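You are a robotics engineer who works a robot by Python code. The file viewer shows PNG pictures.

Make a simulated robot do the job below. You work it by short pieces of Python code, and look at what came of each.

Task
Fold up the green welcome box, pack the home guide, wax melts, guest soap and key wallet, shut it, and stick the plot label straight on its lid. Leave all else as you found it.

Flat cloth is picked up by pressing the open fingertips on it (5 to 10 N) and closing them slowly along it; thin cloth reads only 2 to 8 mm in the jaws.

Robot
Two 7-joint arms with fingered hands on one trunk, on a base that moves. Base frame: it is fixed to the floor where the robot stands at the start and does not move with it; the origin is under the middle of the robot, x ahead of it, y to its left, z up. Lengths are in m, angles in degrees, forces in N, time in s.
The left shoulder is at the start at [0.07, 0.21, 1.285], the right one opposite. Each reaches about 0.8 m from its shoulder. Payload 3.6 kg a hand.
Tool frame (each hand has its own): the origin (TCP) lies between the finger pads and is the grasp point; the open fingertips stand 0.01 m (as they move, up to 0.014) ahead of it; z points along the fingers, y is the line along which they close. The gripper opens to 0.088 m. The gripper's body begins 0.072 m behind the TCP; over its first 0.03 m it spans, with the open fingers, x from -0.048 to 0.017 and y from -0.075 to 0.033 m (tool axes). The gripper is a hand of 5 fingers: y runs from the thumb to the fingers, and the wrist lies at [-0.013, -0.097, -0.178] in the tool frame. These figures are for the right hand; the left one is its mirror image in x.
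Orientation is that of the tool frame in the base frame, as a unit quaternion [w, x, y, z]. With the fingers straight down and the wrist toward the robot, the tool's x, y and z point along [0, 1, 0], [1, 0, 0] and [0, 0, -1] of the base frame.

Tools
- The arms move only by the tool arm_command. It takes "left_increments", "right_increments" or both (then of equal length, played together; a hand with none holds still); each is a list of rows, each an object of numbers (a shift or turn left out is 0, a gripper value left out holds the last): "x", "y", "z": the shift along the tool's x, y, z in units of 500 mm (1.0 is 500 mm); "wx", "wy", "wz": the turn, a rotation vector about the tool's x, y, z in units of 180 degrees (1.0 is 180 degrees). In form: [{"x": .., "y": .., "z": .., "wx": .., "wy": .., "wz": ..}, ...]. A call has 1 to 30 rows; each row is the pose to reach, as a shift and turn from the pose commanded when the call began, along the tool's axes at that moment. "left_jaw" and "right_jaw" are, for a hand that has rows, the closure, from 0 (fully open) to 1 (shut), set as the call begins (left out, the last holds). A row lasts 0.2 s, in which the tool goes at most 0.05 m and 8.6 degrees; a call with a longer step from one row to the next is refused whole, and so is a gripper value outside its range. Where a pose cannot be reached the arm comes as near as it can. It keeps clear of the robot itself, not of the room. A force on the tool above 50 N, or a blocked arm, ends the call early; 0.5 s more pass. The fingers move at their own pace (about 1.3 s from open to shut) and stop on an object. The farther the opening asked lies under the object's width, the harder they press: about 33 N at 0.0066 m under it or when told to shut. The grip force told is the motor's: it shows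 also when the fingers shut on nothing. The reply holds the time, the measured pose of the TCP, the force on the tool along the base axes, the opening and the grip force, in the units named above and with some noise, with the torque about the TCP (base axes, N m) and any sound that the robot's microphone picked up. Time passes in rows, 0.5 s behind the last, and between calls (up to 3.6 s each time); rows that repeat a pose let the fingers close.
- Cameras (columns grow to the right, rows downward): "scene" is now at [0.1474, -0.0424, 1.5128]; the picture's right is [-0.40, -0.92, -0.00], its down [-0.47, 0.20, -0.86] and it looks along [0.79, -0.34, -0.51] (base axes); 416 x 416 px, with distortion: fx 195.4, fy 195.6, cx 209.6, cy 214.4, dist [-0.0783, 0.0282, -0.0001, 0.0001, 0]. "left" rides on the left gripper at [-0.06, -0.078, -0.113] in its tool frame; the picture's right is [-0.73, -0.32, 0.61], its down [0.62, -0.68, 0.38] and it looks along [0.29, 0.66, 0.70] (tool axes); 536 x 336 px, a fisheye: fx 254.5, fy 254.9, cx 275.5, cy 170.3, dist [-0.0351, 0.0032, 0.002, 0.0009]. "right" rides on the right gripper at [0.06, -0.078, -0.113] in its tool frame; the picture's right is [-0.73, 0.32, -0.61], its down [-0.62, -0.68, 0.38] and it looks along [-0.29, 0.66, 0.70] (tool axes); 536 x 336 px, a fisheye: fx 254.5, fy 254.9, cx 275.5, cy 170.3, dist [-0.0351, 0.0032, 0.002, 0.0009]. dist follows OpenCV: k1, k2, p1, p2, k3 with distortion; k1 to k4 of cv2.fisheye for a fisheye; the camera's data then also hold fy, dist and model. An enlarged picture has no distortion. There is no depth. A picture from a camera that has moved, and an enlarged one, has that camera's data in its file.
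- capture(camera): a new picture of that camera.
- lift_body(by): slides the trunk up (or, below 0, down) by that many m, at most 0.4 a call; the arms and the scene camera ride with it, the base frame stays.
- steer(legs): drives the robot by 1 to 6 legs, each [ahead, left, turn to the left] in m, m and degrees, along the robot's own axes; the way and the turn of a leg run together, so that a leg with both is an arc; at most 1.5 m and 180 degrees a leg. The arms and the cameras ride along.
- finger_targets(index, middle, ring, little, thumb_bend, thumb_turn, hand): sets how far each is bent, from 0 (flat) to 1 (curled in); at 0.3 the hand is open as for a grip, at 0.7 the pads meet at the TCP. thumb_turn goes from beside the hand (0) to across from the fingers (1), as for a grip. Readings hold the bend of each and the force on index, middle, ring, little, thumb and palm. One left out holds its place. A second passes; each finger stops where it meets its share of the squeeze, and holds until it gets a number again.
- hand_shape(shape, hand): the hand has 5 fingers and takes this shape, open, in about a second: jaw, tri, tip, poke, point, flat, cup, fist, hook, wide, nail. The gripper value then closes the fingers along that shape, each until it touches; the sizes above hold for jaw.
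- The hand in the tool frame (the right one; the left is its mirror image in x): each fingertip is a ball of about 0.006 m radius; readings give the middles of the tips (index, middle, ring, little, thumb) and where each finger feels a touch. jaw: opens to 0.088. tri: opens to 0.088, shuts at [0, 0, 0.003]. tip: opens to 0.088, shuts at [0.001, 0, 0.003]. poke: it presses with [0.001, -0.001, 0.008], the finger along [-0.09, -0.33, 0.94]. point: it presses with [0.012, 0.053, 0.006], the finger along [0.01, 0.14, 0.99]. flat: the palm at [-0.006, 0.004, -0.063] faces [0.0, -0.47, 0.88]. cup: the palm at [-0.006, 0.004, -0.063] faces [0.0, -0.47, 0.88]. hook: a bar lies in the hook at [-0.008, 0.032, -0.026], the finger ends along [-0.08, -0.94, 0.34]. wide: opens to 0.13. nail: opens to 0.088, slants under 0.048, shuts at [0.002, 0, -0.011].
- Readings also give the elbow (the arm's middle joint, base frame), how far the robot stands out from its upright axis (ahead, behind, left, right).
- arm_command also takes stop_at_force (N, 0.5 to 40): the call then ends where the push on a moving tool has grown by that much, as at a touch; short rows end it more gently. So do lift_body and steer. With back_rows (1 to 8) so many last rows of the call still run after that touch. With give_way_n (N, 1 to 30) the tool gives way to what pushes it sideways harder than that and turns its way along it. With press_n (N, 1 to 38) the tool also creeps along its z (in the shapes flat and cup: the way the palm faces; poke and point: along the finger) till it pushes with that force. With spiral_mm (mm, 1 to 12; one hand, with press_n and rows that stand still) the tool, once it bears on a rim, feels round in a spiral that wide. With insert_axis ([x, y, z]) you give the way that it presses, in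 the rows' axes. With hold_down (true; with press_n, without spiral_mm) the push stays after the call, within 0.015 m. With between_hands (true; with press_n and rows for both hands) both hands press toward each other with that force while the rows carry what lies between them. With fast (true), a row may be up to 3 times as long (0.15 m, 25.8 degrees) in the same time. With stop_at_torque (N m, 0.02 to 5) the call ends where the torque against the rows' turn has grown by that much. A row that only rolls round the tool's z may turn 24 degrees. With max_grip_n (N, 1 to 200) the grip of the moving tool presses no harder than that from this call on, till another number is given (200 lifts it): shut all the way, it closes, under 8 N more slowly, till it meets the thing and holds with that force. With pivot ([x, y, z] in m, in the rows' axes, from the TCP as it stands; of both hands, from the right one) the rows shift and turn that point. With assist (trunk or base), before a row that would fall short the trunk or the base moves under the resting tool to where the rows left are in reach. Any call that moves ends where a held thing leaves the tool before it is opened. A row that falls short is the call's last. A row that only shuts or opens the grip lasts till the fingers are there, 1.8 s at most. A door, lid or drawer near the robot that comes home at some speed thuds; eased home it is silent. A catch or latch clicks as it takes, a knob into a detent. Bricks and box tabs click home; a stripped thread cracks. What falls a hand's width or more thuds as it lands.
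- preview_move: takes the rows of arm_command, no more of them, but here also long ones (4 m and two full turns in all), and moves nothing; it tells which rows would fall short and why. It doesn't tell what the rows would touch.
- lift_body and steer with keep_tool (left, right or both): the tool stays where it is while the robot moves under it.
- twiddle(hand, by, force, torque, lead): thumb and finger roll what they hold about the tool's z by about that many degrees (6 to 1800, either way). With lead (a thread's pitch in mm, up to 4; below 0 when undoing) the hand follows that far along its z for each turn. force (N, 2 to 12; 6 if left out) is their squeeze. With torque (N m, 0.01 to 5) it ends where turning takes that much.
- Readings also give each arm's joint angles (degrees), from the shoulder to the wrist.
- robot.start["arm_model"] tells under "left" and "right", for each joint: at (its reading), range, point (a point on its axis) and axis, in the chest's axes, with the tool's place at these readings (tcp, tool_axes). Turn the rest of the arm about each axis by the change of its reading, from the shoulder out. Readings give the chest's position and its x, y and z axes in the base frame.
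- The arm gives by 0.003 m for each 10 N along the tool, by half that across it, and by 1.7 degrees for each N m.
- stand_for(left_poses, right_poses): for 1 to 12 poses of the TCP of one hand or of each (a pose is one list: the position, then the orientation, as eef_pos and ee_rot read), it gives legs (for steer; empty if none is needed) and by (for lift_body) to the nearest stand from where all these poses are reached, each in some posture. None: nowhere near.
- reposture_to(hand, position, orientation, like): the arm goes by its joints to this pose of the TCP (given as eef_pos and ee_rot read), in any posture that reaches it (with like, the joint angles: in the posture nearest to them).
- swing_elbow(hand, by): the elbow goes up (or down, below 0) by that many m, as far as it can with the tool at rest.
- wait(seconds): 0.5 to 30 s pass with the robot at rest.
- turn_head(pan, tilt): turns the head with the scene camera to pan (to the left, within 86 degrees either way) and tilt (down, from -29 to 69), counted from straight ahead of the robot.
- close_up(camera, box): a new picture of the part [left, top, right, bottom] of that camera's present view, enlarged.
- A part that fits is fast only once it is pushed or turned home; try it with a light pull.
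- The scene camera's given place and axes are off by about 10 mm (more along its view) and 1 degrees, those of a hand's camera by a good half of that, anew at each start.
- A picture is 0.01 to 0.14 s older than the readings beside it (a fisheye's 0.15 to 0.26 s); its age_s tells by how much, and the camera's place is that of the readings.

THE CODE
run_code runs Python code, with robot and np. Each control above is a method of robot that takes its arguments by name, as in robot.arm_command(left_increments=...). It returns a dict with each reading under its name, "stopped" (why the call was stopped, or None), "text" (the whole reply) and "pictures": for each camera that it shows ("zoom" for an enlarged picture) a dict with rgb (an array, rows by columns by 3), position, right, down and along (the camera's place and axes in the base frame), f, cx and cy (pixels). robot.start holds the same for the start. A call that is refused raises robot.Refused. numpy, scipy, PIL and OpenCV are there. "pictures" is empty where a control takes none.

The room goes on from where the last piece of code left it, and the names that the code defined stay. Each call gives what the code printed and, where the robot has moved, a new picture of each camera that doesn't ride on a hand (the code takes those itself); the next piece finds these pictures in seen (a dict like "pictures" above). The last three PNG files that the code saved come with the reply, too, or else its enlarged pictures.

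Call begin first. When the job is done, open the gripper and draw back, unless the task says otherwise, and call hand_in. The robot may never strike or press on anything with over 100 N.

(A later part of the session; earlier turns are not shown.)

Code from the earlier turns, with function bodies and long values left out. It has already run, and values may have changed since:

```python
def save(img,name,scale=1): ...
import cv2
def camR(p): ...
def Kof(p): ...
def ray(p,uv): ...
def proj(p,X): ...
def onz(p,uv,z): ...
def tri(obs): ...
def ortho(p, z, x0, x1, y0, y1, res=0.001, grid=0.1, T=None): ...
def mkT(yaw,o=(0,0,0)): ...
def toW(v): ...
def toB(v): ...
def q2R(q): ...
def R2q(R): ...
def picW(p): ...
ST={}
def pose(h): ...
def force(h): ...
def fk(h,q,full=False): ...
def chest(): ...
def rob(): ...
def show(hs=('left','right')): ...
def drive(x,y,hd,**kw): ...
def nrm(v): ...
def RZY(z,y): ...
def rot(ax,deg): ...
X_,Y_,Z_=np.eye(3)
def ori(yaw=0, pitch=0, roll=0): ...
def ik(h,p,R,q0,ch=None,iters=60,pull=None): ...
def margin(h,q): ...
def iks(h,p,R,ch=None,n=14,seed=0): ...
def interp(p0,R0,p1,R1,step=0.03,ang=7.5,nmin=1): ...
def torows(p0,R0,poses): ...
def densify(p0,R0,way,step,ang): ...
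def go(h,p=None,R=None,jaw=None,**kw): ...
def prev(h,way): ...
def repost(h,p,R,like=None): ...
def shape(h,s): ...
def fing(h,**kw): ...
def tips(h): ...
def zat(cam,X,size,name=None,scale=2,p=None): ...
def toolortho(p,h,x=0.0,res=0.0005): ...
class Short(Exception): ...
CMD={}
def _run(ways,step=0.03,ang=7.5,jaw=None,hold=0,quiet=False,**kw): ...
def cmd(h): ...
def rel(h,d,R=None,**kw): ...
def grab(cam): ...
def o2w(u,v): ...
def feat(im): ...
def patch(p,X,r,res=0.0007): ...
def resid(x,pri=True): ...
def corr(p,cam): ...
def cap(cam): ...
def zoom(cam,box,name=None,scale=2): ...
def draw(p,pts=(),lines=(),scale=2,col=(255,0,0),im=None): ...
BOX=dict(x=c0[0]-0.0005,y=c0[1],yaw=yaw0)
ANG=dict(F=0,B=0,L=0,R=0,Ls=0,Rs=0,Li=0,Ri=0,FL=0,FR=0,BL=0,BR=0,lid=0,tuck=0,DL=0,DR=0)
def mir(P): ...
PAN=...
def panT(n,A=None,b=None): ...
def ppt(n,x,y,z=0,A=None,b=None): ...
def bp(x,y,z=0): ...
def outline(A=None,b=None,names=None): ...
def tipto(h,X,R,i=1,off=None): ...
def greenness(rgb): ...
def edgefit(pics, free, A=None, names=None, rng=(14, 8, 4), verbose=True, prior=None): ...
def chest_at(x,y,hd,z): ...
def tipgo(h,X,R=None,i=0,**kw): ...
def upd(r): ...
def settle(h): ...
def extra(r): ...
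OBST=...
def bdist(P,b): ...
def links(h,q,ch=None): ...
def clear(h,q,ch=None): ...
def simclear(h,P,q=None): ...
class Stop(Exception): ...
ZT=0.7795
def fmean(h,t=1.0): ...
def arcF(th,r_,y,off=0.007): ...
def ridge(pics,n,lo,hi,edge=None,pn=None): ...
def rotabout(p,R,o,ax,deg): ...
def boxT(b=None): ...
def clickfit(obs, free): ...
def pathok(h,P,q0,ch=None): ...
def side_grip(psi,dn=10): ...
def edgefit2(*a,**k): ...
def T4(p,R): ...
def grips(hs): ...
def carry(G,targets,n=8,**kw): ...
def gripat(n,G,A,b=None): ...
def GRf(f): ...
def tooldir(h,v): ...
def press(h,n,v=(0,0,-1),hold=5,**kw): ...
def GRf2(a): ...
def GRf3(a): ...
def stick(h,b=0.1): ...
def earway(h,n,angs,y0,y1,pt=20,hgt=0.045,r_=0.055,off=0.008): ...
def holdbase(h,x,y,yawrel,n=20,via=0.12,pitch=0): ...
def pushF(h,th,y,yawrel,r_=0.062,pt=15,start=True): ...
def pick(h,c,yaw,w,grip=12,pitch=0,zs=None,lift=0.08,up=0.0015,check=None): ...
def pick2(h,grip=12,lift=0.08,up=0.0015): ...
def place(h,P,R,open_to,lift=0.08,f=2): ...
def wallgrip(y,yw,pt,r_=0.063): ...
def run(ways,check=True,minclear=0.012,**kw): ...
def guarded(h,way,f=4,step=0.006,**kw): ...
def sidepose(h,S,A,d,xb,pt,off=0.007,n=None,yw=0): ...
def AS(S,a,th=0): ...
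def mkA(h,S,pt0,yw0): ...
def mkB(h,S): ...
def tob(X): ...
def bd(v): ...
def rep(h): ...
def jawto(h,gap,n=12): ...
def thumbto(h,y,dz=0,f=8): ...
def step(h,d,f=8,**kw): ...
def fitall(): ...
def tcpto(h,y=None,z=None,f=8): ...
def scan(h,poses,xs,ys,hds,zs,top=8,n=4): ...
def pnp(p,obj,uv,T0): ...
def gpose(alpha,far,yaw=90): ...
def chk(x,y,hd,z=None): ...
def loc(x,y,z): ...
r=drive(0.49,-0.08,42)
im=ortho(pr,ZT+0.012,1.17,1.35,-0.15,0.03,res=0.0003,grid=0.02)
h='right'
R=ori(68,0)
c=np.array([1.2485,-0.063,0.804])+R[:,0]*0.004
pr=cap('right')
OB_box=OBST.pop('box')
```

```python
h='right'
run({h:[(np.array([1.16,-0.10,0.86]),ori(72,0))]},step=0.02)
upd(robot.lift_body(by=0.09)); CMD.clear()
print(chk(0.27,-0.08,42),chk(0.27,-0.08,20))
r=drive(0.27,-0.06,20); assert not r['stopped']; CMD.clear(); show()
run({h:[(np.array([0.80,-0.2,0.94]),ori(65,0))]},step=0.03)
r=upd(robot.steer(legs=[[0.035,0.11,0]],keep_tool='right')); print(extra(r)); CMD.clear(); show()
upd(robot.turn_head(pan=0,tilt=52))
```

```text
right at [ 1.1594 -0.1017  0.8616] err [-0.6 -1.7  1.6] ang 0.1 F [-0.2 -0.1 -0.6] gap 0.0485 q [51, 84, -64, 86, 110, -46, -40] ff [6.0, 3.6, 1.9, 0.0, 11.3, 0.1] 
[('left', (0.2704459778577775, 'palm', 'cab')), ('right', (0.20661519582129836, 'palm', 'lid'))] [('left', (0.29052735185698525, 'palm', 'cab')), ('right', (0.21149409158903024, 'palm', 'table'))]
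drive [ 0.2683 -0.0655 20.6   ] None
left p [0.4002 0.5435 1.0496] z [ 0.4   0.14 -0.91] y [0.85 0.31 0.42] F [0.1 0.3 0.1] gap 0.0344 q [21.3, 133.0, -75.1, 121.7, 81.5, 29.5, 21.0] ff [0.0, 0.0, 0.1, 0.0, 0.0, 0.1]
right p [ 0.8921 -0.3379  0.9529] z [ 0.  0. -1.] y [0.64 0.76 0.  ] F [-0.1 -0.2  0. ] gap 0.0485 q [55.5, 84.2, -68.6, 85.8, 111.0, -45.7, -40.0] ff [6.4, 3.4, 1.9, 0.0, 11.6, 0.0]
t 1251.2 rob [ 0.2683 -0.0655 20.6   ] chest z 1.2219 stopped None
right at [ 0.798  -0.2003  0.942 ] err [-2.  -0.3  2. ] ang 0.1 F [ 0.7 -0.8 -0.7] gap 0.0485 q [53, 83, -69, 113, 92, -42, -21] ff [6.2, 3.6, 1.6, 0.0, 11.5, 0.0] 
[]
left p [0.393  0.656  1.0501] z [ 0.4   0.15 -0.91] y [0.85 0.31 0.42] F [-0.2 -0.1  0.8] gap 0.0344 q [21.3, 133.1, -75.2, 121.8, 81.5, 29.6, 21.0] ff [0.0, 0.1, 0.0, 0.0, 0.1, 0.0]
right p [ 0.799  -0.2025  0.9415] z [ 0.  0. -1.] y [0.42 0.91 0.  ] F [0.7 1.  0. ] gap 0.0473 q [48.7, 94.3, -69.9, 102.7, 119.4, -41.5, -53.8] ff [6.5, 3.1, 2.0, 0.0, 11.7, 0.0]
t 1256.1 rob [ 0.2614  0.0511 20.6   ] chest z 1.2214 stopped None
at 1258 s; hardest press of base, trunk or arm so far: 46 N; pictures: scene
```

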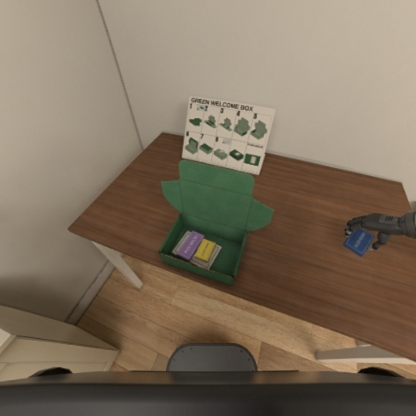

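```python
h='right'
z=zat('scene',bp(0,0,0.03),120); im=ortho(z,ZT+0.022,0.58,0.8,0.09,0.38,res=0.0004,grid=0.02); save(im,'b.png')
OB_box=OBST.pop('box')
R=ori(84,0); P=np.array([0.689,0.295,0.813])
run({h:[(np.array([0.68,-0.05,0.93]),ori(75)),(np.array([0.67,0.2,0.92]),R),(P+[0,0,0.10],R)]},step=0.03,minclear=0.008)
guarded(h,[(P+[0,0,0.015],R)],f=3,step=0.01,minclear=0.005)
pr=cap('right'); save(pr['rgb'],'a.png',2)
```

```text
right at [0.6905 0.2949 0.9135] err [ 1.5 -0.1  0.5] ang 0.2 F [-0.5  0.2 -1.1] gap 0.0484 q [59, 18, -74, 95, 56, -60, 8] ff [6.5, 3.4, 1.8, 0.0, 11.7, 0.0] 
right at [0.6892 0.297  0.8281] err [0.2 2.  0.1] ang 0.2 F [ 0.2 -0.2 -1.3] gap 0.0476 q [52, 16, -77, 85, 52, -50, 3] ff [6.8, 3.1, 1.8, 0.0, 11.8, 0.0]
at 1267 s; hardest press of base, trunk or arm so far: 46 N; pictures: scene, b.png, a.png
```

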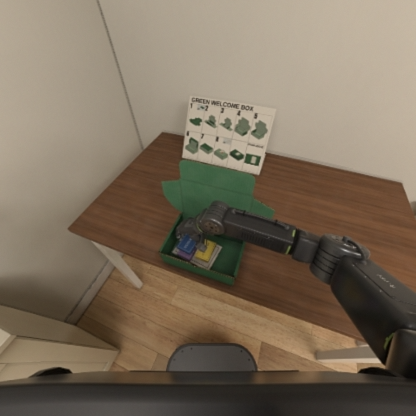

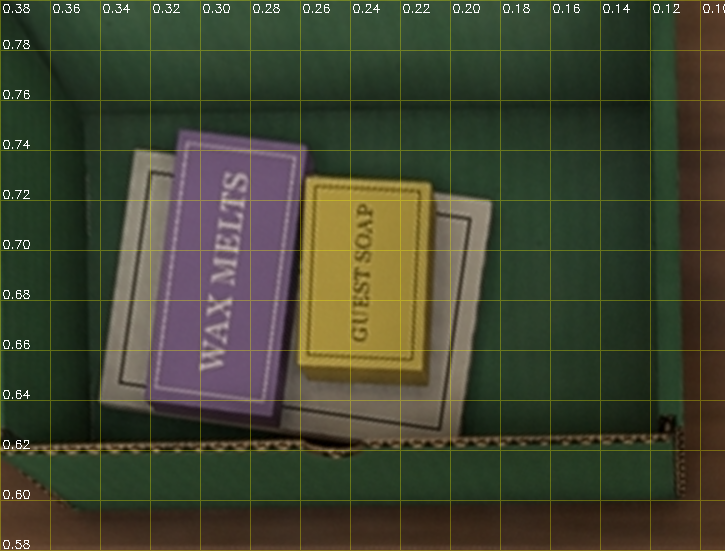

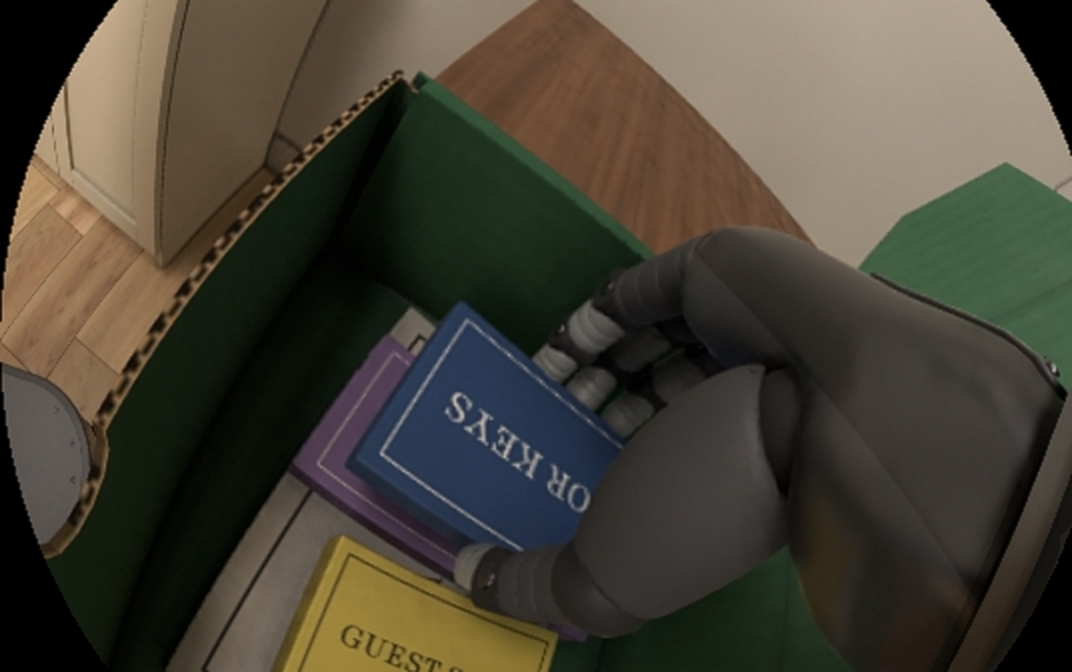

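```python
h='right'
go(h,np.array([0.689,0.292,0.822]),R,step=0.004,minclear=0)
rel(h,[0,0,-0.016],step=0.003,stop_at_force=1.5,minclear=0)
rel(h,[0,0,0.002],jaw=0.30,hold=4,minclear=0)
rel(h,[0,0,0.02],step=0.006,quiet=True,minclear=0); rel(h,[-0.01,0,0.09],step=0.02,quiet=True,max_grip_n=200,minclear=0.005)
run({h:[(np.array([0.67,0.05,0.94]),ori(75,5)),(np.array([0.72,-0.12,0.95]),ori(60,5))]})
OBST['box']=OB_box
z=zat('scene',bp(0,0,0.07),160,'a.png')
z=zat('scene',np.array([1.22,0.36,0.90]),100,'b.png')
for n in PAN: print(n,PAN[n])
```

```text
right at [0.6883 0.291  0.8208] err [-0.7 -1.  -1.2] ang 0.2 F [ 0.2 -0.7 -1. ] gap 0.0476 q [51, 17, -78, 85, 51, -50, 2] ff [6.7, 3.2, 1.8, 0.0, 11.7, 0.1] 
  > ["stopped in row 5 (right hand): the force on the tool changed by as much as was asked; the commanded pose now lies on the row's line, as far along as the tool got"]
right at [0.6898 0.2906 0.815 ] err [ 1.5 -0.5 10.2] ang 0.2 F [-0.3 -0.7  0. ] gap 0.0474 q [50, 17, -78, 85, 51, -49, 2] ff [6.8, 3.3, 1.8, 0.0, 11.7, 0.1] STOP
right at [0.6894 0.2911 0.8171] err [-0.4  0.6  0.1] ang 0.1 F [ 1.3 -0.6 -0.3] gap 0.0617 q [50, 17, -78, 85, 51, -49, 2] ff [0.0, 0.0, 0.0, 0.0, 0.1, 0.0] 
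right at [ 0.7218 -0.1201  0.9499] err [ 1.8 -0.1 -0.1] ang 0.4 F [ 0.3 -0.2 -0.1] gap 0.0614 q [37, 102, -66, 129, 93, -21, -19] ff [0.0, 0.0, 0.0, 0.0, 0.1, 0.0] 
base (None, None, None, [(-0.081, -0.126), (-0.081, 0.126), (0.081, 0.126), (0.081, -0.126)])
F ('base', (-0.081, 0), (0, 1), [(-0.081, -0.1235), (-0.16, -0.1235), (-0.16, 0.1235), (-0.081, 0.1235)])
B ('base', (0.081, 0), (0, -1), [(0.081, -0.1235), (0.159, -0.1235), (0.159, 0.1235), (0.081, 0.1235)])
L ('base', (0, 0.126), (1, 0), [(-0.082, 0.126), (-0.082, 0.204), (0.082, 0.204), (0.082, 0.126)])
R ('base', (0, -0.126), (-1, 0), [(-0.082, -0.126), (-0.082, -0.204), (0.082, -0.204), (0.082, -0.126)])
Ls ('L', (0, 0.204), (1, 0), [(-0.079, 0.204), (-0.079, 0.211), (0.079, 0.211), (0.079, 0.204)])
Rs ('R', (0, -0.204), (-1, 0), [(-0.079, -0.204), (-0.079, -0.211), (0.079, -0.211), (0.079, -0.204)])
Li ('Ls', (0, 0.211), (1, 0), [(-0.079, 0.211), (-0.076, 0.287), (0.076, 0.287), (0.079, 0.211)])
Ri ('Rs', (0, -0.211), (-1, 0), [(-0.079, -0.211), (-0.076, -0.287), (0.076, -0.287), (0.079, -0.211)])
FL ('F', (0, 0.1235), (1, 0), [(-0.085, 0.1235), (-0.085, 0.2), (-0.142, 0.2), (-0.154, 0.177), (-0.158, 0.1235)])
FR ('F', (0, -0.1235), (-1, 0), [(-0.085, -0.1235), (-0.085, -0.2), (-0.142, -0.2), (-0.154, -0.177), (-0.158, -0.1235)])
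BL ('B', (0, 0.1235), (1, 0), [(0.085, 0.1235), (0.085, 0.2), (0.142, 0.2), (0.154, 0.177), (0.158, 0.1235)])
BR ('B', (0, -0.1235), (-1, 0), [(0.085, -0.1235), (0.085, -0.2), (0.142, -0.2), (0.154, -0.177), (0.158, -0.1235)])
lid ('B', (0.159, 0), (0, -1), [(0.159, -0.1145), (0.319, -0.1145), (0.319, 0.1145), (0.159, 0.1145)])
tuck ('lid', (0.319, 0), (0, -1), [(0.319, -0.11), (0.376, -0.11), (0.387, -0.105), (0.391, -0.095), (0.391, 0.095), (0.387, 0.105), (0.376, 0.11), (0.319, 0.11)])
DL ('lid', (0, 0.1145), (1, 0), [(0.161, 0.1145), (0.168, 0.135), (0.18, 0.15), (0.203, 0.169), (0.23, 0.184), (0.289, 0.184), (0.312, 0.1145)])
DR ('lid', (0, -0.1145), (-1, 0), [(0.161, -0.1145), (0.168, -0.135), (0.18, -0.15), (0.203, -0.169), (0.23, -0.184), (0.289, -0.184), (0.312, -0.1145)])
at 1277 s; hardest press of base, trunk or arm so far: 46 N; pictures: scene, a.png, b.png
```

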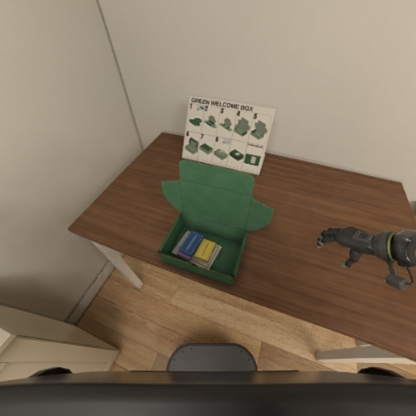

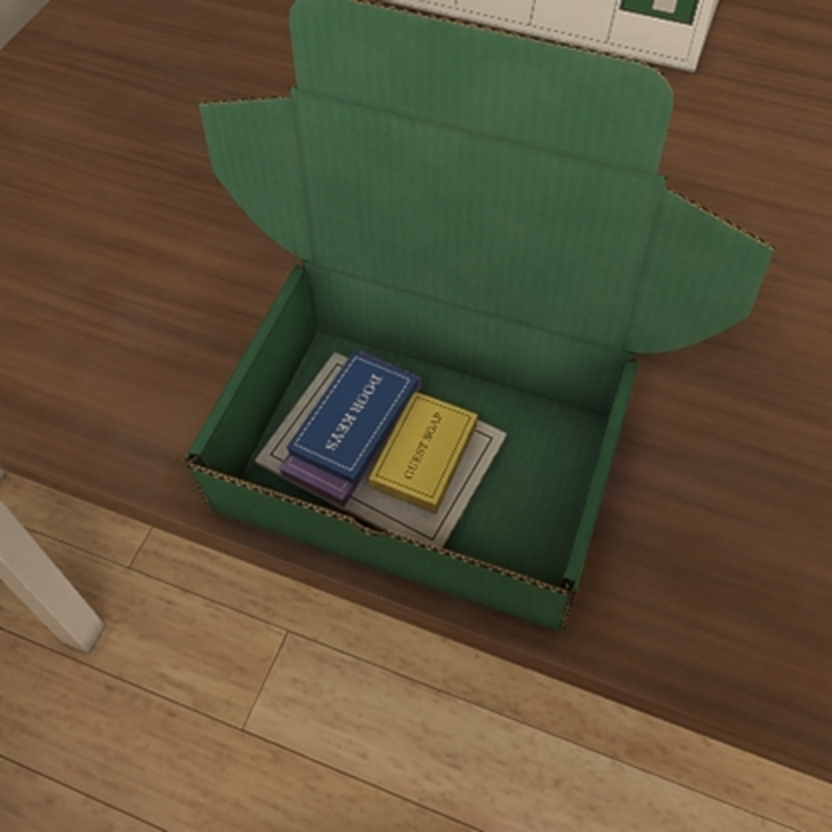

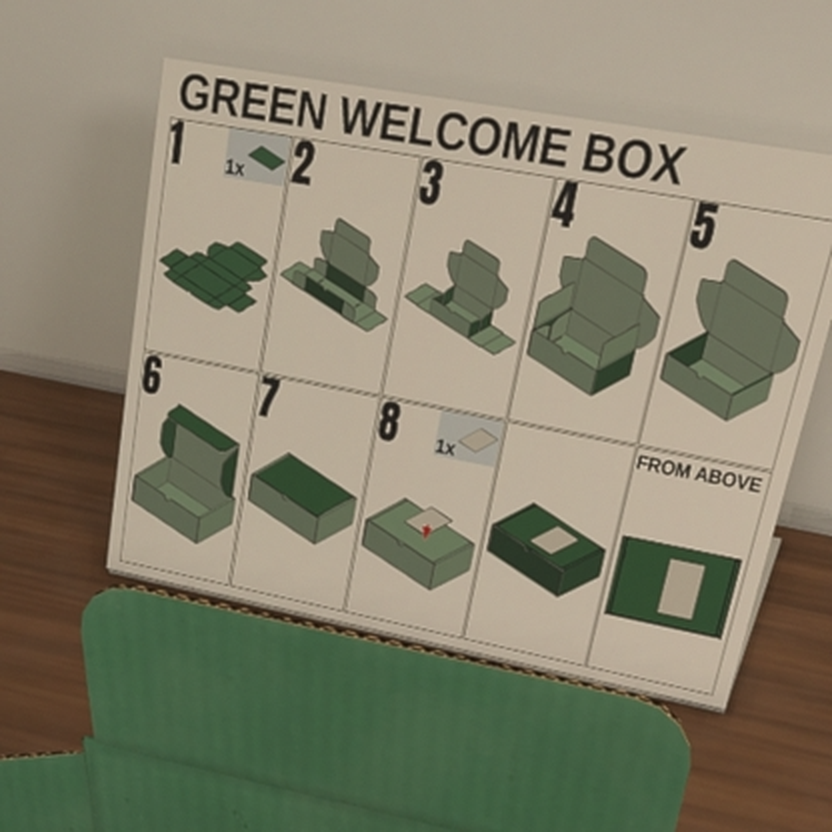

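```python
r=drive(rob()[0],rob()[1],0); assert not r['stopped']
r=drive(0.05,0.225,0); assert not r['stopped']; CMD.clear()
shape('right','flat'); shape('left','flat'); settle('right'); settle('left')
upd(robot.turn_head(pan=0,tilt=38))
show()
AF=np.array([0,0.882,0.471]); NF=np.array([0,-0.471,0.882])
for h in('right','left'):
    T=np.array(ST[h+'_fingertips']); print(h,np.c_[T[:,0],T@AF,T@NF].round(4), ST.get(h+'_finger bends'))
print([k for k in ST if k.startswith('right')])
pr=cap('right'); save(pr['rgb'],'a.png',2)
z=zat('scene',bp(0.03,0,0.15),170); save(draw(z,lines=outline(ANG,BOX),scale=2),'b.png')
```

```text
drive [ 0.2615  0.0574 -0.3   ] None
drive [ 0.0504  0.2169 -0.4   ] None
left p [0.3865 0.7368 1.0494] z [ 0.42 -0.   -0.91] y [ 0.91 -0.01  0.42] F [ 0.5 -0.2 -0.6] gap 0.0001 q [21.3, 133.1, -75.2, 121.8, 81.5, 29.6, 21.0] ff [0.0, 0.1, 0.0, 0.1, 0.0, 0.1]
right p [ 0.4179 -0.1088  0.9492] z [ 0.07  0.05 -1.  ] y [0.77 0.63 0.09] F [ 0.6 -0.1  0. ] gap 0.0 q [36.9, 101.6, -65.5, 128.9, 93.2, -21.1, -18.9] ff [0.0, 0.1, 0.0, 0.0, 0.1, 0.1]
t 1285.3 rob [ 0.0504  0.2169 -0.4   ] chest z 1.2209 stopped None
right [[ 0.0095  0.0619 -0.0567]
 [-0.0094  0.0706 -0.0562]
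 [-0.0272  0.0631 -0.0559]
 [-0.0462  0.0412 -0.0543]
 [ 0.0341  0.0227 -0.0564]] None
left [[-0.0101  0.0617 -0.0548]
 [ 0.0091  0.0708 -0.0557]
 [ 0.0276  0.0628 -0.0568]
 [ 0.0464  0.0412 -0.0564]
 [-0.034   0.0232 -0.0564]] None
['right_eef_pos', 'right_ee_rot', 'right_ft_force', 'right_wrist_torque', 'right_finger_gap', 'right_grip_force', 'right_shape', 'right_bend', 'right_finger forces', 'right_fingertips', 'right_joint angles', 'right_elbow', 'right hand out of reach, approached as far as the arm can', "right joints allow a turn about the tool's z of", 'right_mean force', 'right_still pressing with']
at 1285 s; hardest press of base, trunk or arm so far: 46 N; pictures: scene, a.png, b.png
```

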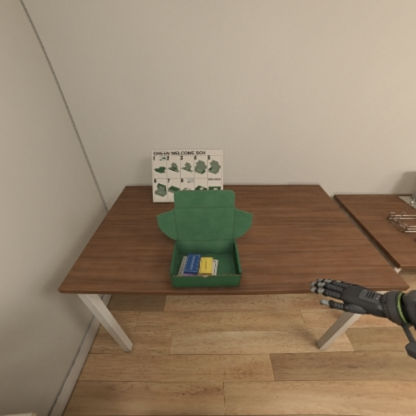

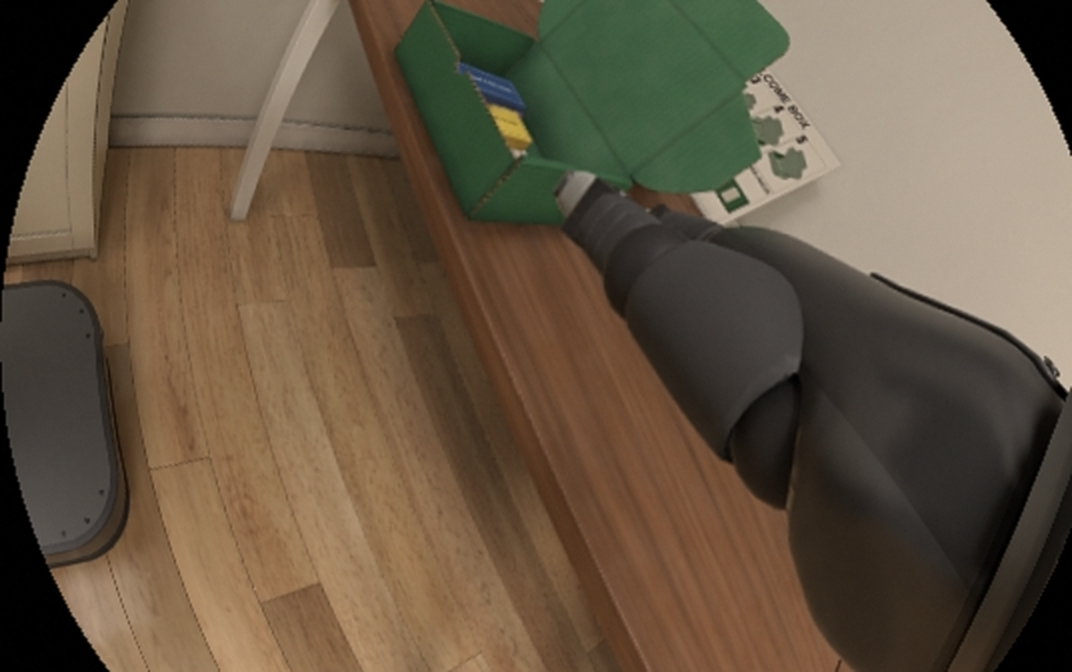

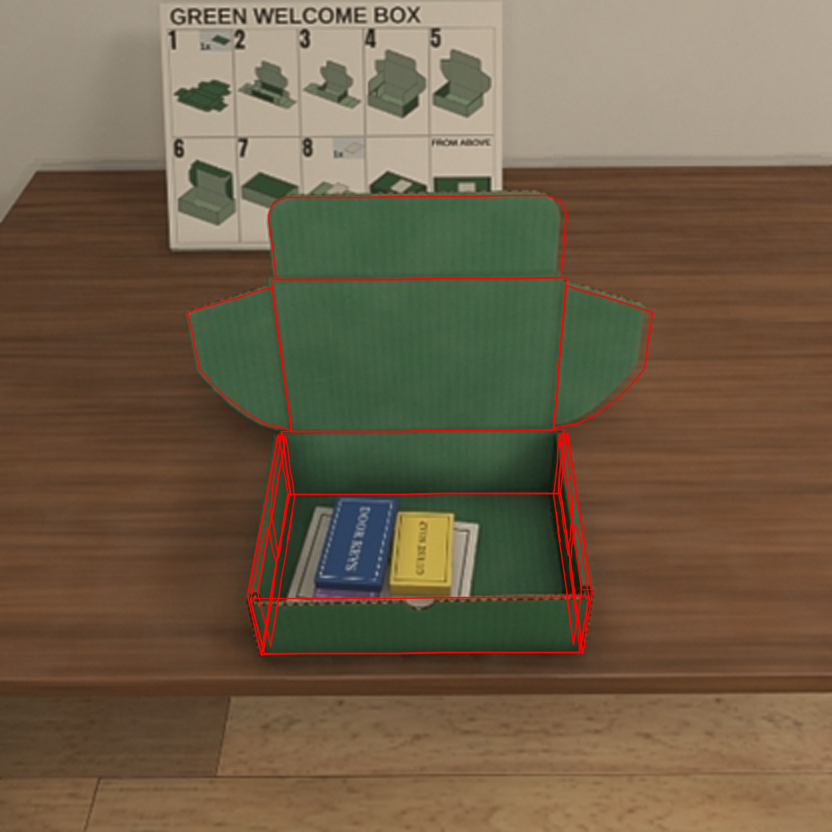

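```python
def flatR(a,n):
    a=np.array(a,float); a/=np.linalg.norm(a); n=np.array(n,float); n-=a*(a@n); n/=np.linalg.norm(n)
    af=AF/np.linalg.norm(AF); nf=NF/np.linalg.norm(NF)
    return np.c_[np.cross(a,n),a,n]@np.c_[np.cross(af,nf),af,nf].T
def fpt(h,a=0.052,n=-0.050): return np.array([-0.009 if h=='right' else 0.009,0,0])+a*AF+n*NF
def fpose(h,X,R,a=0.052,n=-0.050): return (np.array(X)-R@fpt(h,a,n),R)
RD=flatR(X_,-Z_); RLc=flatR(X_,-Y_); RRc=flatR(X_,Y_)
E=ppt('tuck',0.391,0,0); print(E)
for nm,h,ps_ in[('tuck','right',[fpose('right',E+[0,0,0.02],RD),fpose('right',E+[-0.08,0,-0.02],RD),fpose('right',E+[-0.06,0,-0.125],RD)]),
   ('clapR','right',[fpose('right',[0.775,0.04,0.96],RRc),fpose('right',[0.70,0.12,0.96],RRc),fpose('right',[0.715,0.165,0.96],RRc)]),
   ('clapL','left',[fpose('left',[0.775,0.43,0.96],RLc),fpose('left',[0.70,0.35,0.96],RLc),fpose('left',[0.715,0.305,0.96],RLc)])]:
    print(nm); scan(h,ps_,[-0.03,0.05,0.12],[0.22],[0],[1.15,1.22,1.3],top=5,n=5)
```

```text
[0.7802 0.235  1.0913]
tuck
(19.3, (-0.03, 0.22, 0, 1.3), 19, 0.041, [73, -3, -80, 41, 10, -45, 73])
(11.6, (-0.03, 0.22, 0, 1.22), 12, 0.039, [71, -3, -59, 49, 5, -55, 56])
(6.6, (0.05, 0.22, 0, 1.3), 7, 0.036, [56, 7, -62, 75, -5, -65, 65])
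(5.6, (-0.03, 0.22, 0, 1.15), 6, 0.039, [79, -2, -58, 50, 12, -60, 52])
(1.9, (0.05, 0.22, 0, 1.22), 2, 0.038, [47, -9, -31, 80, 162, 70, -145])
clapR
(26.8, (0.05, 0.22, 0, 1.3), 39, 0.045, [42, 29, -69, 55, 62, 26, 86])
(26.7, (0.12, 0.22, 0, 1.3), 42, 0.044, [27, 37, -57, 77, 71, 22, 67])
(25.1, (0.05, 0.22, 0, 1.22), 37, 0.042, [27, 23, -27, 75, 110, -7, 11])
(24.6, (-0.03, 0.22, 0, 1.22), 28, 0.041, [43, 5, -5, 41, 110, -26, -14])
(23.7, (-0.03, 0.22, 0, 1.15), 24, 0.041, [49, 23, -42, 58, 132, -7, 2])
clapL
(27.1, (0.12, 0.22, 0, 1.3), 34, 0.045, [24, 38, -52, 77, -122, -20, -101])
(26.9, (-0.03, 0.22, 0, 1.22), 31, 0.045, [43, 8, -4, 40, 111, -29, -14])
(26.5, (0.05, 0.22, 0, 1.22), 35, 0.044, [27, 27, -28, 74, 127, -9, -3])
(25.7, (0.05, 0.22, 0, 1.3), 31, 0.043, [28, 20, -27, 55, -18, 21, 136])
(25.6, (-0.03, 0.22, 0, 1.15), 27, 0.043, [44, 19, -25, 57, 106, -17, 15])
at 1285 s; hardest press of base, trunk or arm so far: 46 N; pictures: none, as the robot has not moved
```

```python
for yw in(0,15):
    RD=rot(Z_,yw)@flatR(X_,-Z_); h='right'
    print(yw); scan(h,[fpose('right',E+[0,0,0.02],RD),fpose('right',E+[-0.08,0,-0.02],RD),fpose('right',E+[-0.06,0,-0.125],RD)],[0.05],[0.22],[0],[1.28,1.33,1.38],top=5,n=8)
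print(robot.start.get('text','')[:600])
```

```text
0
(17.3, (0.05, 0.22, 0, 1.38), 17, 0.04, [49, 3, -62, 65, -16, -55, 70])
(10.5, (0.05, 0.22, 0, 1.33), 10, 0.037, [53, 6, -62, 72, -9, -62, 66])
(4.1, (0.05, 0.22, 0, 1.28), 4, 0.04, [58, 7, -62, 77, -3, -67, 64])
15
(20.7, (0.05, 0.22, 0, 1.33), 24, 0.034, [80, 17, -104, 77, 10, -44, 92])
(20.3, (0.05, 0.22, 0, 1.38), 29, 0.034, [47, 11, -58, 71, -3, -41, 53])
(20.0, (0.05, 0.22, 0, 1.28), 20, 0.033, [56, 15, -59, 82, 9, -53, 49])
clock: 0.0
left_eef_pos: [0.5459, 0.0354, 1.1337]
left_ee_rot: [-0.001, 0.707, 0.707, 0.0]
left_ft_force: [-0.4, -0.5, -0.5]
left_wrist_torque: [-0.01, 0.0, -0.01]
left_finger_gap: 0.0875
left_grip_force: 0.0
left_shape: jaw
left_bend: [0.3, 0.3, 0.3, 0.3, 0.3, 0.97]
left_finger forces: [0.1, 0.1, 0.0, 0.1, 0.0, 0.1]
left_fingertips: [[-0.0048, 0.0489, 0.0021], [0.0089, 0.0501, 0.003], [0.0222, 0.0499, 0.0], [0.036, 0.0479, -0.0162], [0.0, -0.0506, 0.0009]]
left_joint angles: [96.9, 27.6, -93.4, 104.9, 59.4, -80.9, 80.7]
left_elbow: [0.3523, 0.3283, 1.3174]
right_eef_pos: [0.3103, -0.3818, 1.0
at 1285 s; hardest press of base, trunk or arm so far: 46 N; pictures: none, as the robot has not moved
```

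```python
upd(robot.lift_body(by=0.12)); CMD.clear()
RD=rot(Z_,10)@flatR(X_,-Z_)
run({'right':[fpose('right',[0.62,0.12,1.15],RD)]},step=0.03)
run({'left':[fpose('left',[0.62,0.60,1.05],flatR([1,0,-0.2],[0,-0.7,-0.7])),fpose('left',[0.72,0.56,0.98],RLc)]},step=0.03)
run({'right':[fpose('right',E+[0,0,0.03],RD)]},step=0.02,minclear=0.005)
upd(robot.turn_head(pan=0,tilt=42))
pl=cap('left'); save(draw(pl,lines=outline(ANG,BOX,['lid','tuck','DL','DR','L']),pts=tips('right')),'a.png')
pr=cap('right'); save(draw(pr,lines=outline(ANG,BOX,['lid','tuck','DL','DR','L']),pts=tips('right')),'b.png')
```

```text
right at [0.5653 0.1196 1.101 ] err [-1.9 -0.3  1. ] ang 0.1 F [-0.1 -0.8  0.2] gap 0.0 q [40, 44, -62, 127, -1, -70, 66] ff [0.0, 0.0, 0.0, 0.0, 0.0, 0.1] 
left at [0.667  0.5089 0.9925] err [-1.  -1.1  3.5] ang 0.1 F [-0.4 -0.3  0.2] gap 0.0001 q [17, 26, -6, 56, 140, -38, -27] ff [0.1, 0.1, 0.1, 0.0, 0.0, 0.0] 
right at [0.7265 0.235  1.0719] err [-0.9  0.1  0.6] ang 0.2 F [-0.1  0.3 -0.1] gap 0.0 q [54, 12, -66, 78, -1, -54, 62] ff [0.0, 0.1, 0.0, 0.0, 0.1, 0.0]
at 1298 s; hardest press of base, trunk or arm so far: 46 N; pictures: scene, a.png, b.png
```

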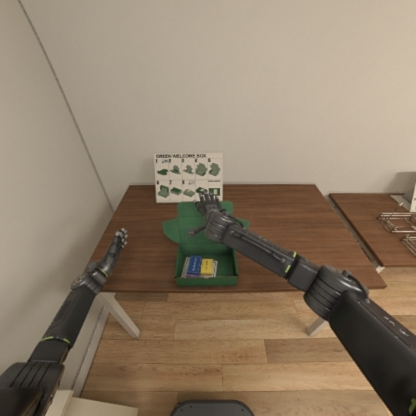

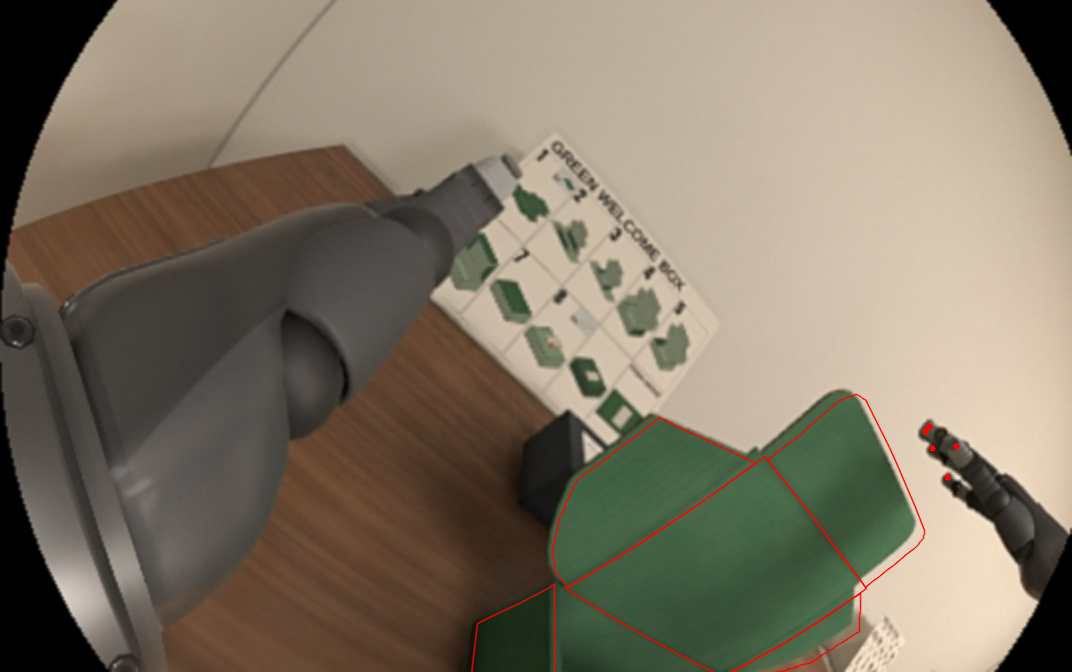

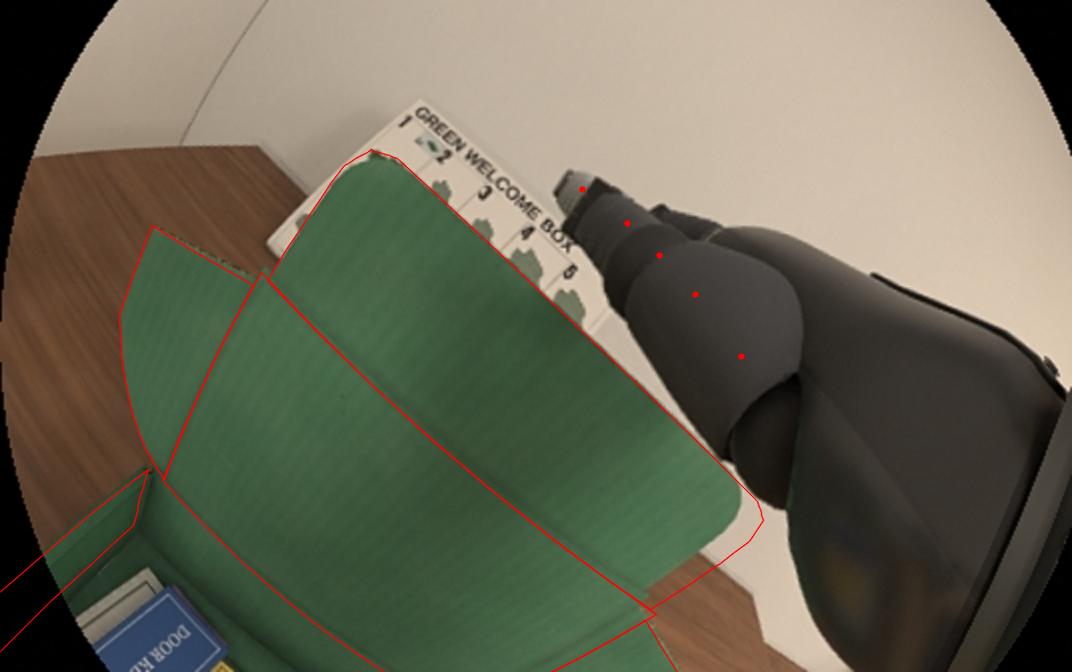

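```python
from scipy.optimize import minimize
def gmask(p):
    im=cv2.GaussianBlur(p['rgb'],(3,3),0).astype(float); r,g,b=im[...,0],im[...,1],im[...,2]
    gr=np.clip(((g-r)/(g+r+8)-0.03)/0.10,0,1)
    robotish=((np.abs(g-r)/(g+r+8)<0.08)&(np.abs(r-b)/(r+b+8)<0.16)&(g<112))|(im.sum(2)<25)|((b>g*1.05))
    w=1-cv2.dilate(robotish.astype(np.uint8),np.ones((3,3),np.uint8))
    return gr,w.astype(float)
def rend(p,A,b,S=3):
    H,Wd=p['rgb'].shape[:2]; m=np.zeros((H*S,Wd*S),np.uint8)
    for L in outline(A,b,['base','F','B','L','R','Ls','Rs','lid','tuck','DL','DR']):
        L=np.array(L); Q=np.concatenate([a+(c-a)*np.linspace(0,1,6,endpoint=False)[:,None] for a,c in zip(L[:-1],L[1:])])
        if (((Q-p['position'])@p['along'])<-0.02).any(): continue
        U=(proj(p,Q)+0.5)*S-0.5
        cv2.fillPoly(m,[np.round(U*16).astype(np.int32)],255,cv2.LINE_AA,4)
    return cv2.resize(m,(Wd,H),interpolation=cv2.INTER_AREA)/255.
def silfit(pics,free,apply=True,it=2):
    M=[gmask(p) for p in pics]
    def un(x):
        A=dict(ANG);b=dict(BOX)
        for k,v in zip(free,x):
            if k in('x','y'): b[k]=v/1000
            elif k=='yaw': b[k]=v
            else: A[k]=v
        return A,b
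    x=np.array([BOX[k]*1000 if k in('x','y') else BOX[k] if k=='yaw' else ANG[k] for k in free],float)
    def res(x,sig):
        A,b=un(x); return np.concatenate([cv2.GaussianBlur((rend(p,A,b,2)-g)*w,(0,0),sig)[::2,::2].ravel() for p,(g,w) in zip(pics,M)])
    for sig in [6,4,2,1.5,1.5][:3+it]:
        r0=res(x,sig); J=np.stack([(res(x+np.eye(len(x))[i]*(0.5 if free[i] in('yaw','lid') else 1.5),sig)-r0)/(0.5 if free[i] in('yaw','lid') else 1.5) for i in range(len(x))],1)
        dx=-np.linalg.solve(J.T@J+1e-3*np.eye(len(x)),J.T@r0); x=x+np.clip(dx,-12,12)
    A,b=un(x)
    if apply: ANG.update(A); BOX.update(b)
    print(dict(zip(free,x.round(1).tolist())))
def look(free=None,names=None,size=150):
    z=zat('scene',bp(0.02,0,0.13),size); pl=cap('left'); pr=cap('right')
    if free: silfit([z,pl,pr],free)
    L=outline(ANG,BOX,names or ['F','L','R','lid','tuck','DL','DR'])
    save(draw(z,lines=L),'a.png'); save(draw(pl,lines=L),'b.png'); save(draw(pr,lines=L),'c.png')
import time; t=time.time(); look(['x','y','yaw','lid','tuck','DL','DR']); print(time.time()-t)
```

```text
{'x': 688.3, 'y': 235.5, 'yaw': 1.6, 'lid': -0.9, 'tuck': -1.7, 'DL': -3.0, 'DR': 1.9}
4.2519285678863525
at 1298 s; hardest press of base, trunk or arm so far: 46 N; pictures: a.png, b.png, c.png
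```

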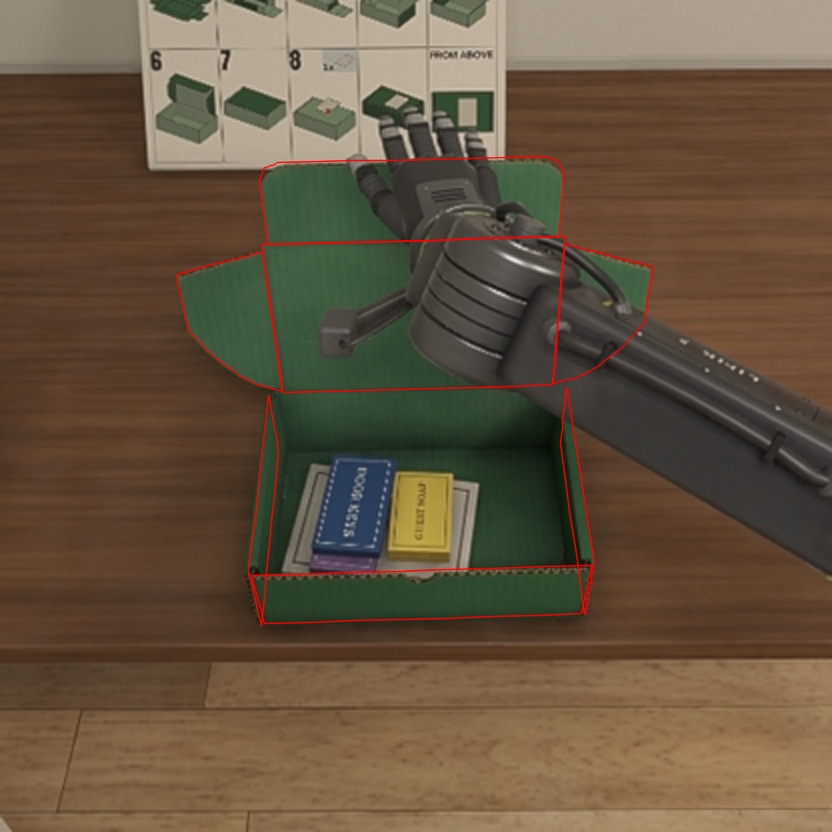

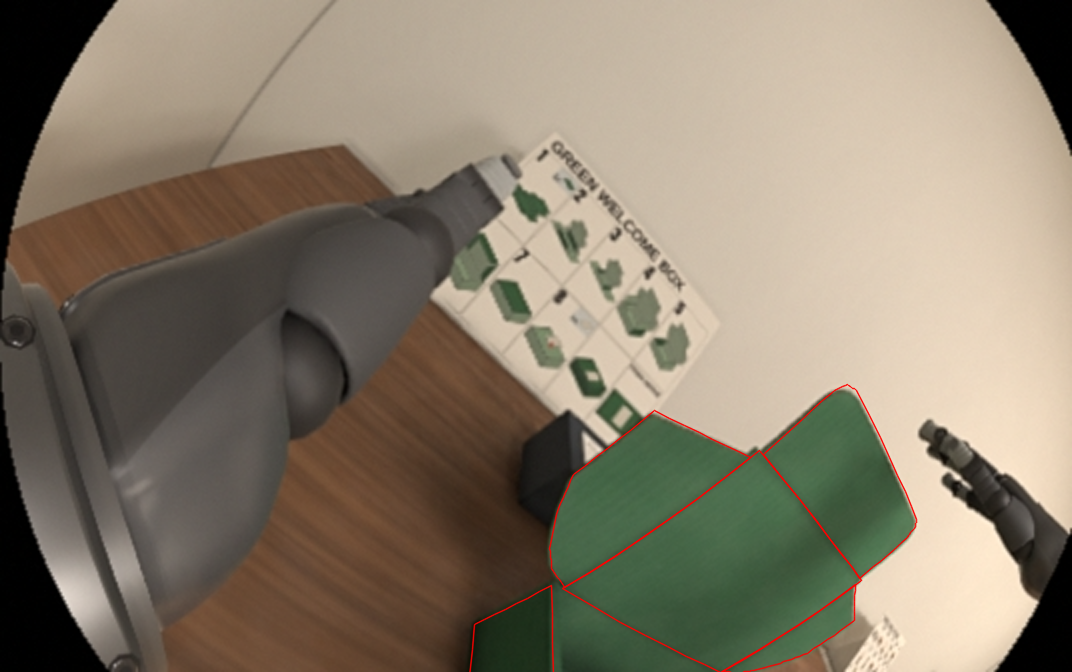

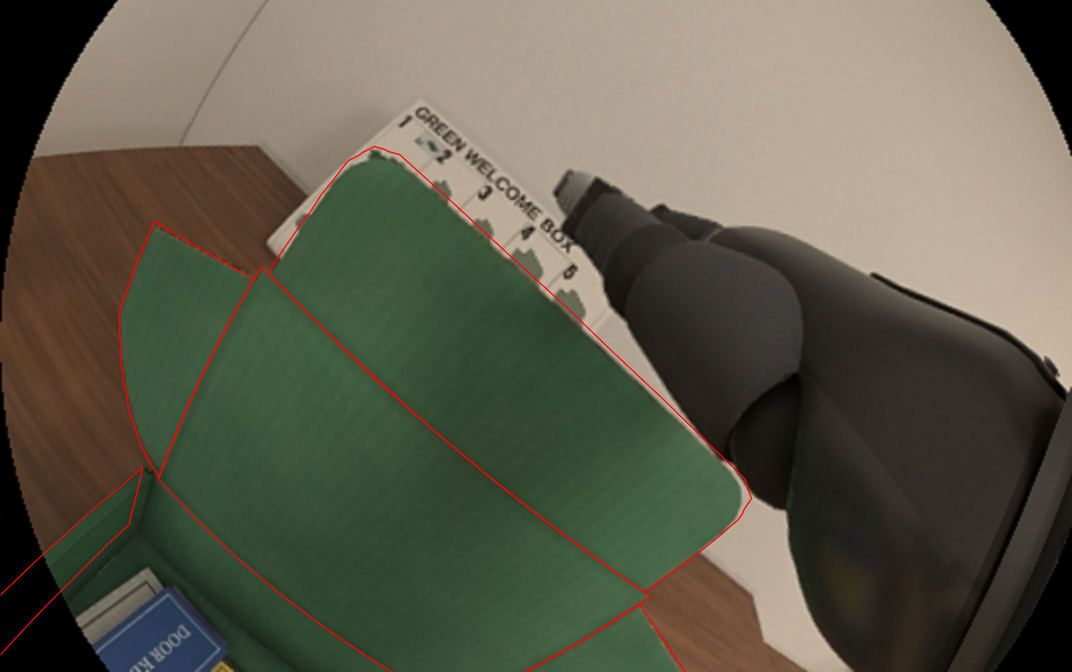

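```python
h='right'
OB_lid=OBST.pop('lid')
E=ppt('tuck',0.391,0,0); print(E)
run({h:[fpose(h,E+[0,0,0.010],RD,a=0.050)]},step=0.008)
rel(h,[0,0,-0.02],step=0.002,stop_at_force=1.5); print(ST.get('right_touch'))
def cpt(h,a=0.05): p,R=pose(h); return p+R@fpt(h,a)
print(cpt(h))
rel(h,[-0.03,0,0],step=0.003,press_n=3,insert_axis=tooldir(h,(0,0,-1)),hold=1); print(ST.get('right_touch'),cpt(h))
look(['x','lid','tuck'])
```

```text
[0.7914 0.2384 1.0907]
right at [0.74   0.2388 1.0516] err [-0.6  0.2  0.9] ang 0.2 F [0.4 0.1 0.1] gap 0.0 q [54, 9, -66, 70, -3, -48, 62] ff [0.0, 0.0, 0.0, 0.0, 0.1, 0.0] 
  > ["stopped in row 10 (right hand): the force on the tool changed by as much as was asked; the commanded pose now lies on the row's line, as far along as the tool got"]
right at [0.741  0.2386 1.036 ] err [ 1.  -0.2  4.4] ang 0.3 F [ 0.2 -0.6  1.9] gap 0.0805 q [53, 8, -65, 67, -5, -46, 64] ff [1.2, 0.6, 0.2, 0.4, 0.1, 0.0] STOP
[[0.01, 0.0769, -0.0205], [-0.0094, 0.0737, -0.0219], None, [-0.0463, 0.0663, -0.0265], None]
[0.7917 0.2384 1.0861]
right at [0.7105 0.2381 1.0373] err [-0.5 -0.5  1.3] ang 0.1 F [0.  0.3 2.7] gap 0.0 q [49, 12, -65, 77, -7, -52, 64] ff [2.5, 0.1, 0.0, 0.4, 0.1, 0.0] 
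[[0.0101, 0.0753, -0.0197], None, None, [-0.0465, 0.0642, -0.0258], None] [0.7613 0.2379 1.0873]
{'x': 689.9, 'lid': 6.4, 'tuck': 1.3}
at 1305 s; hardest press of base, trunk or arm so far: 46 N; pictures: scene, a.png, b.png, c.png
```

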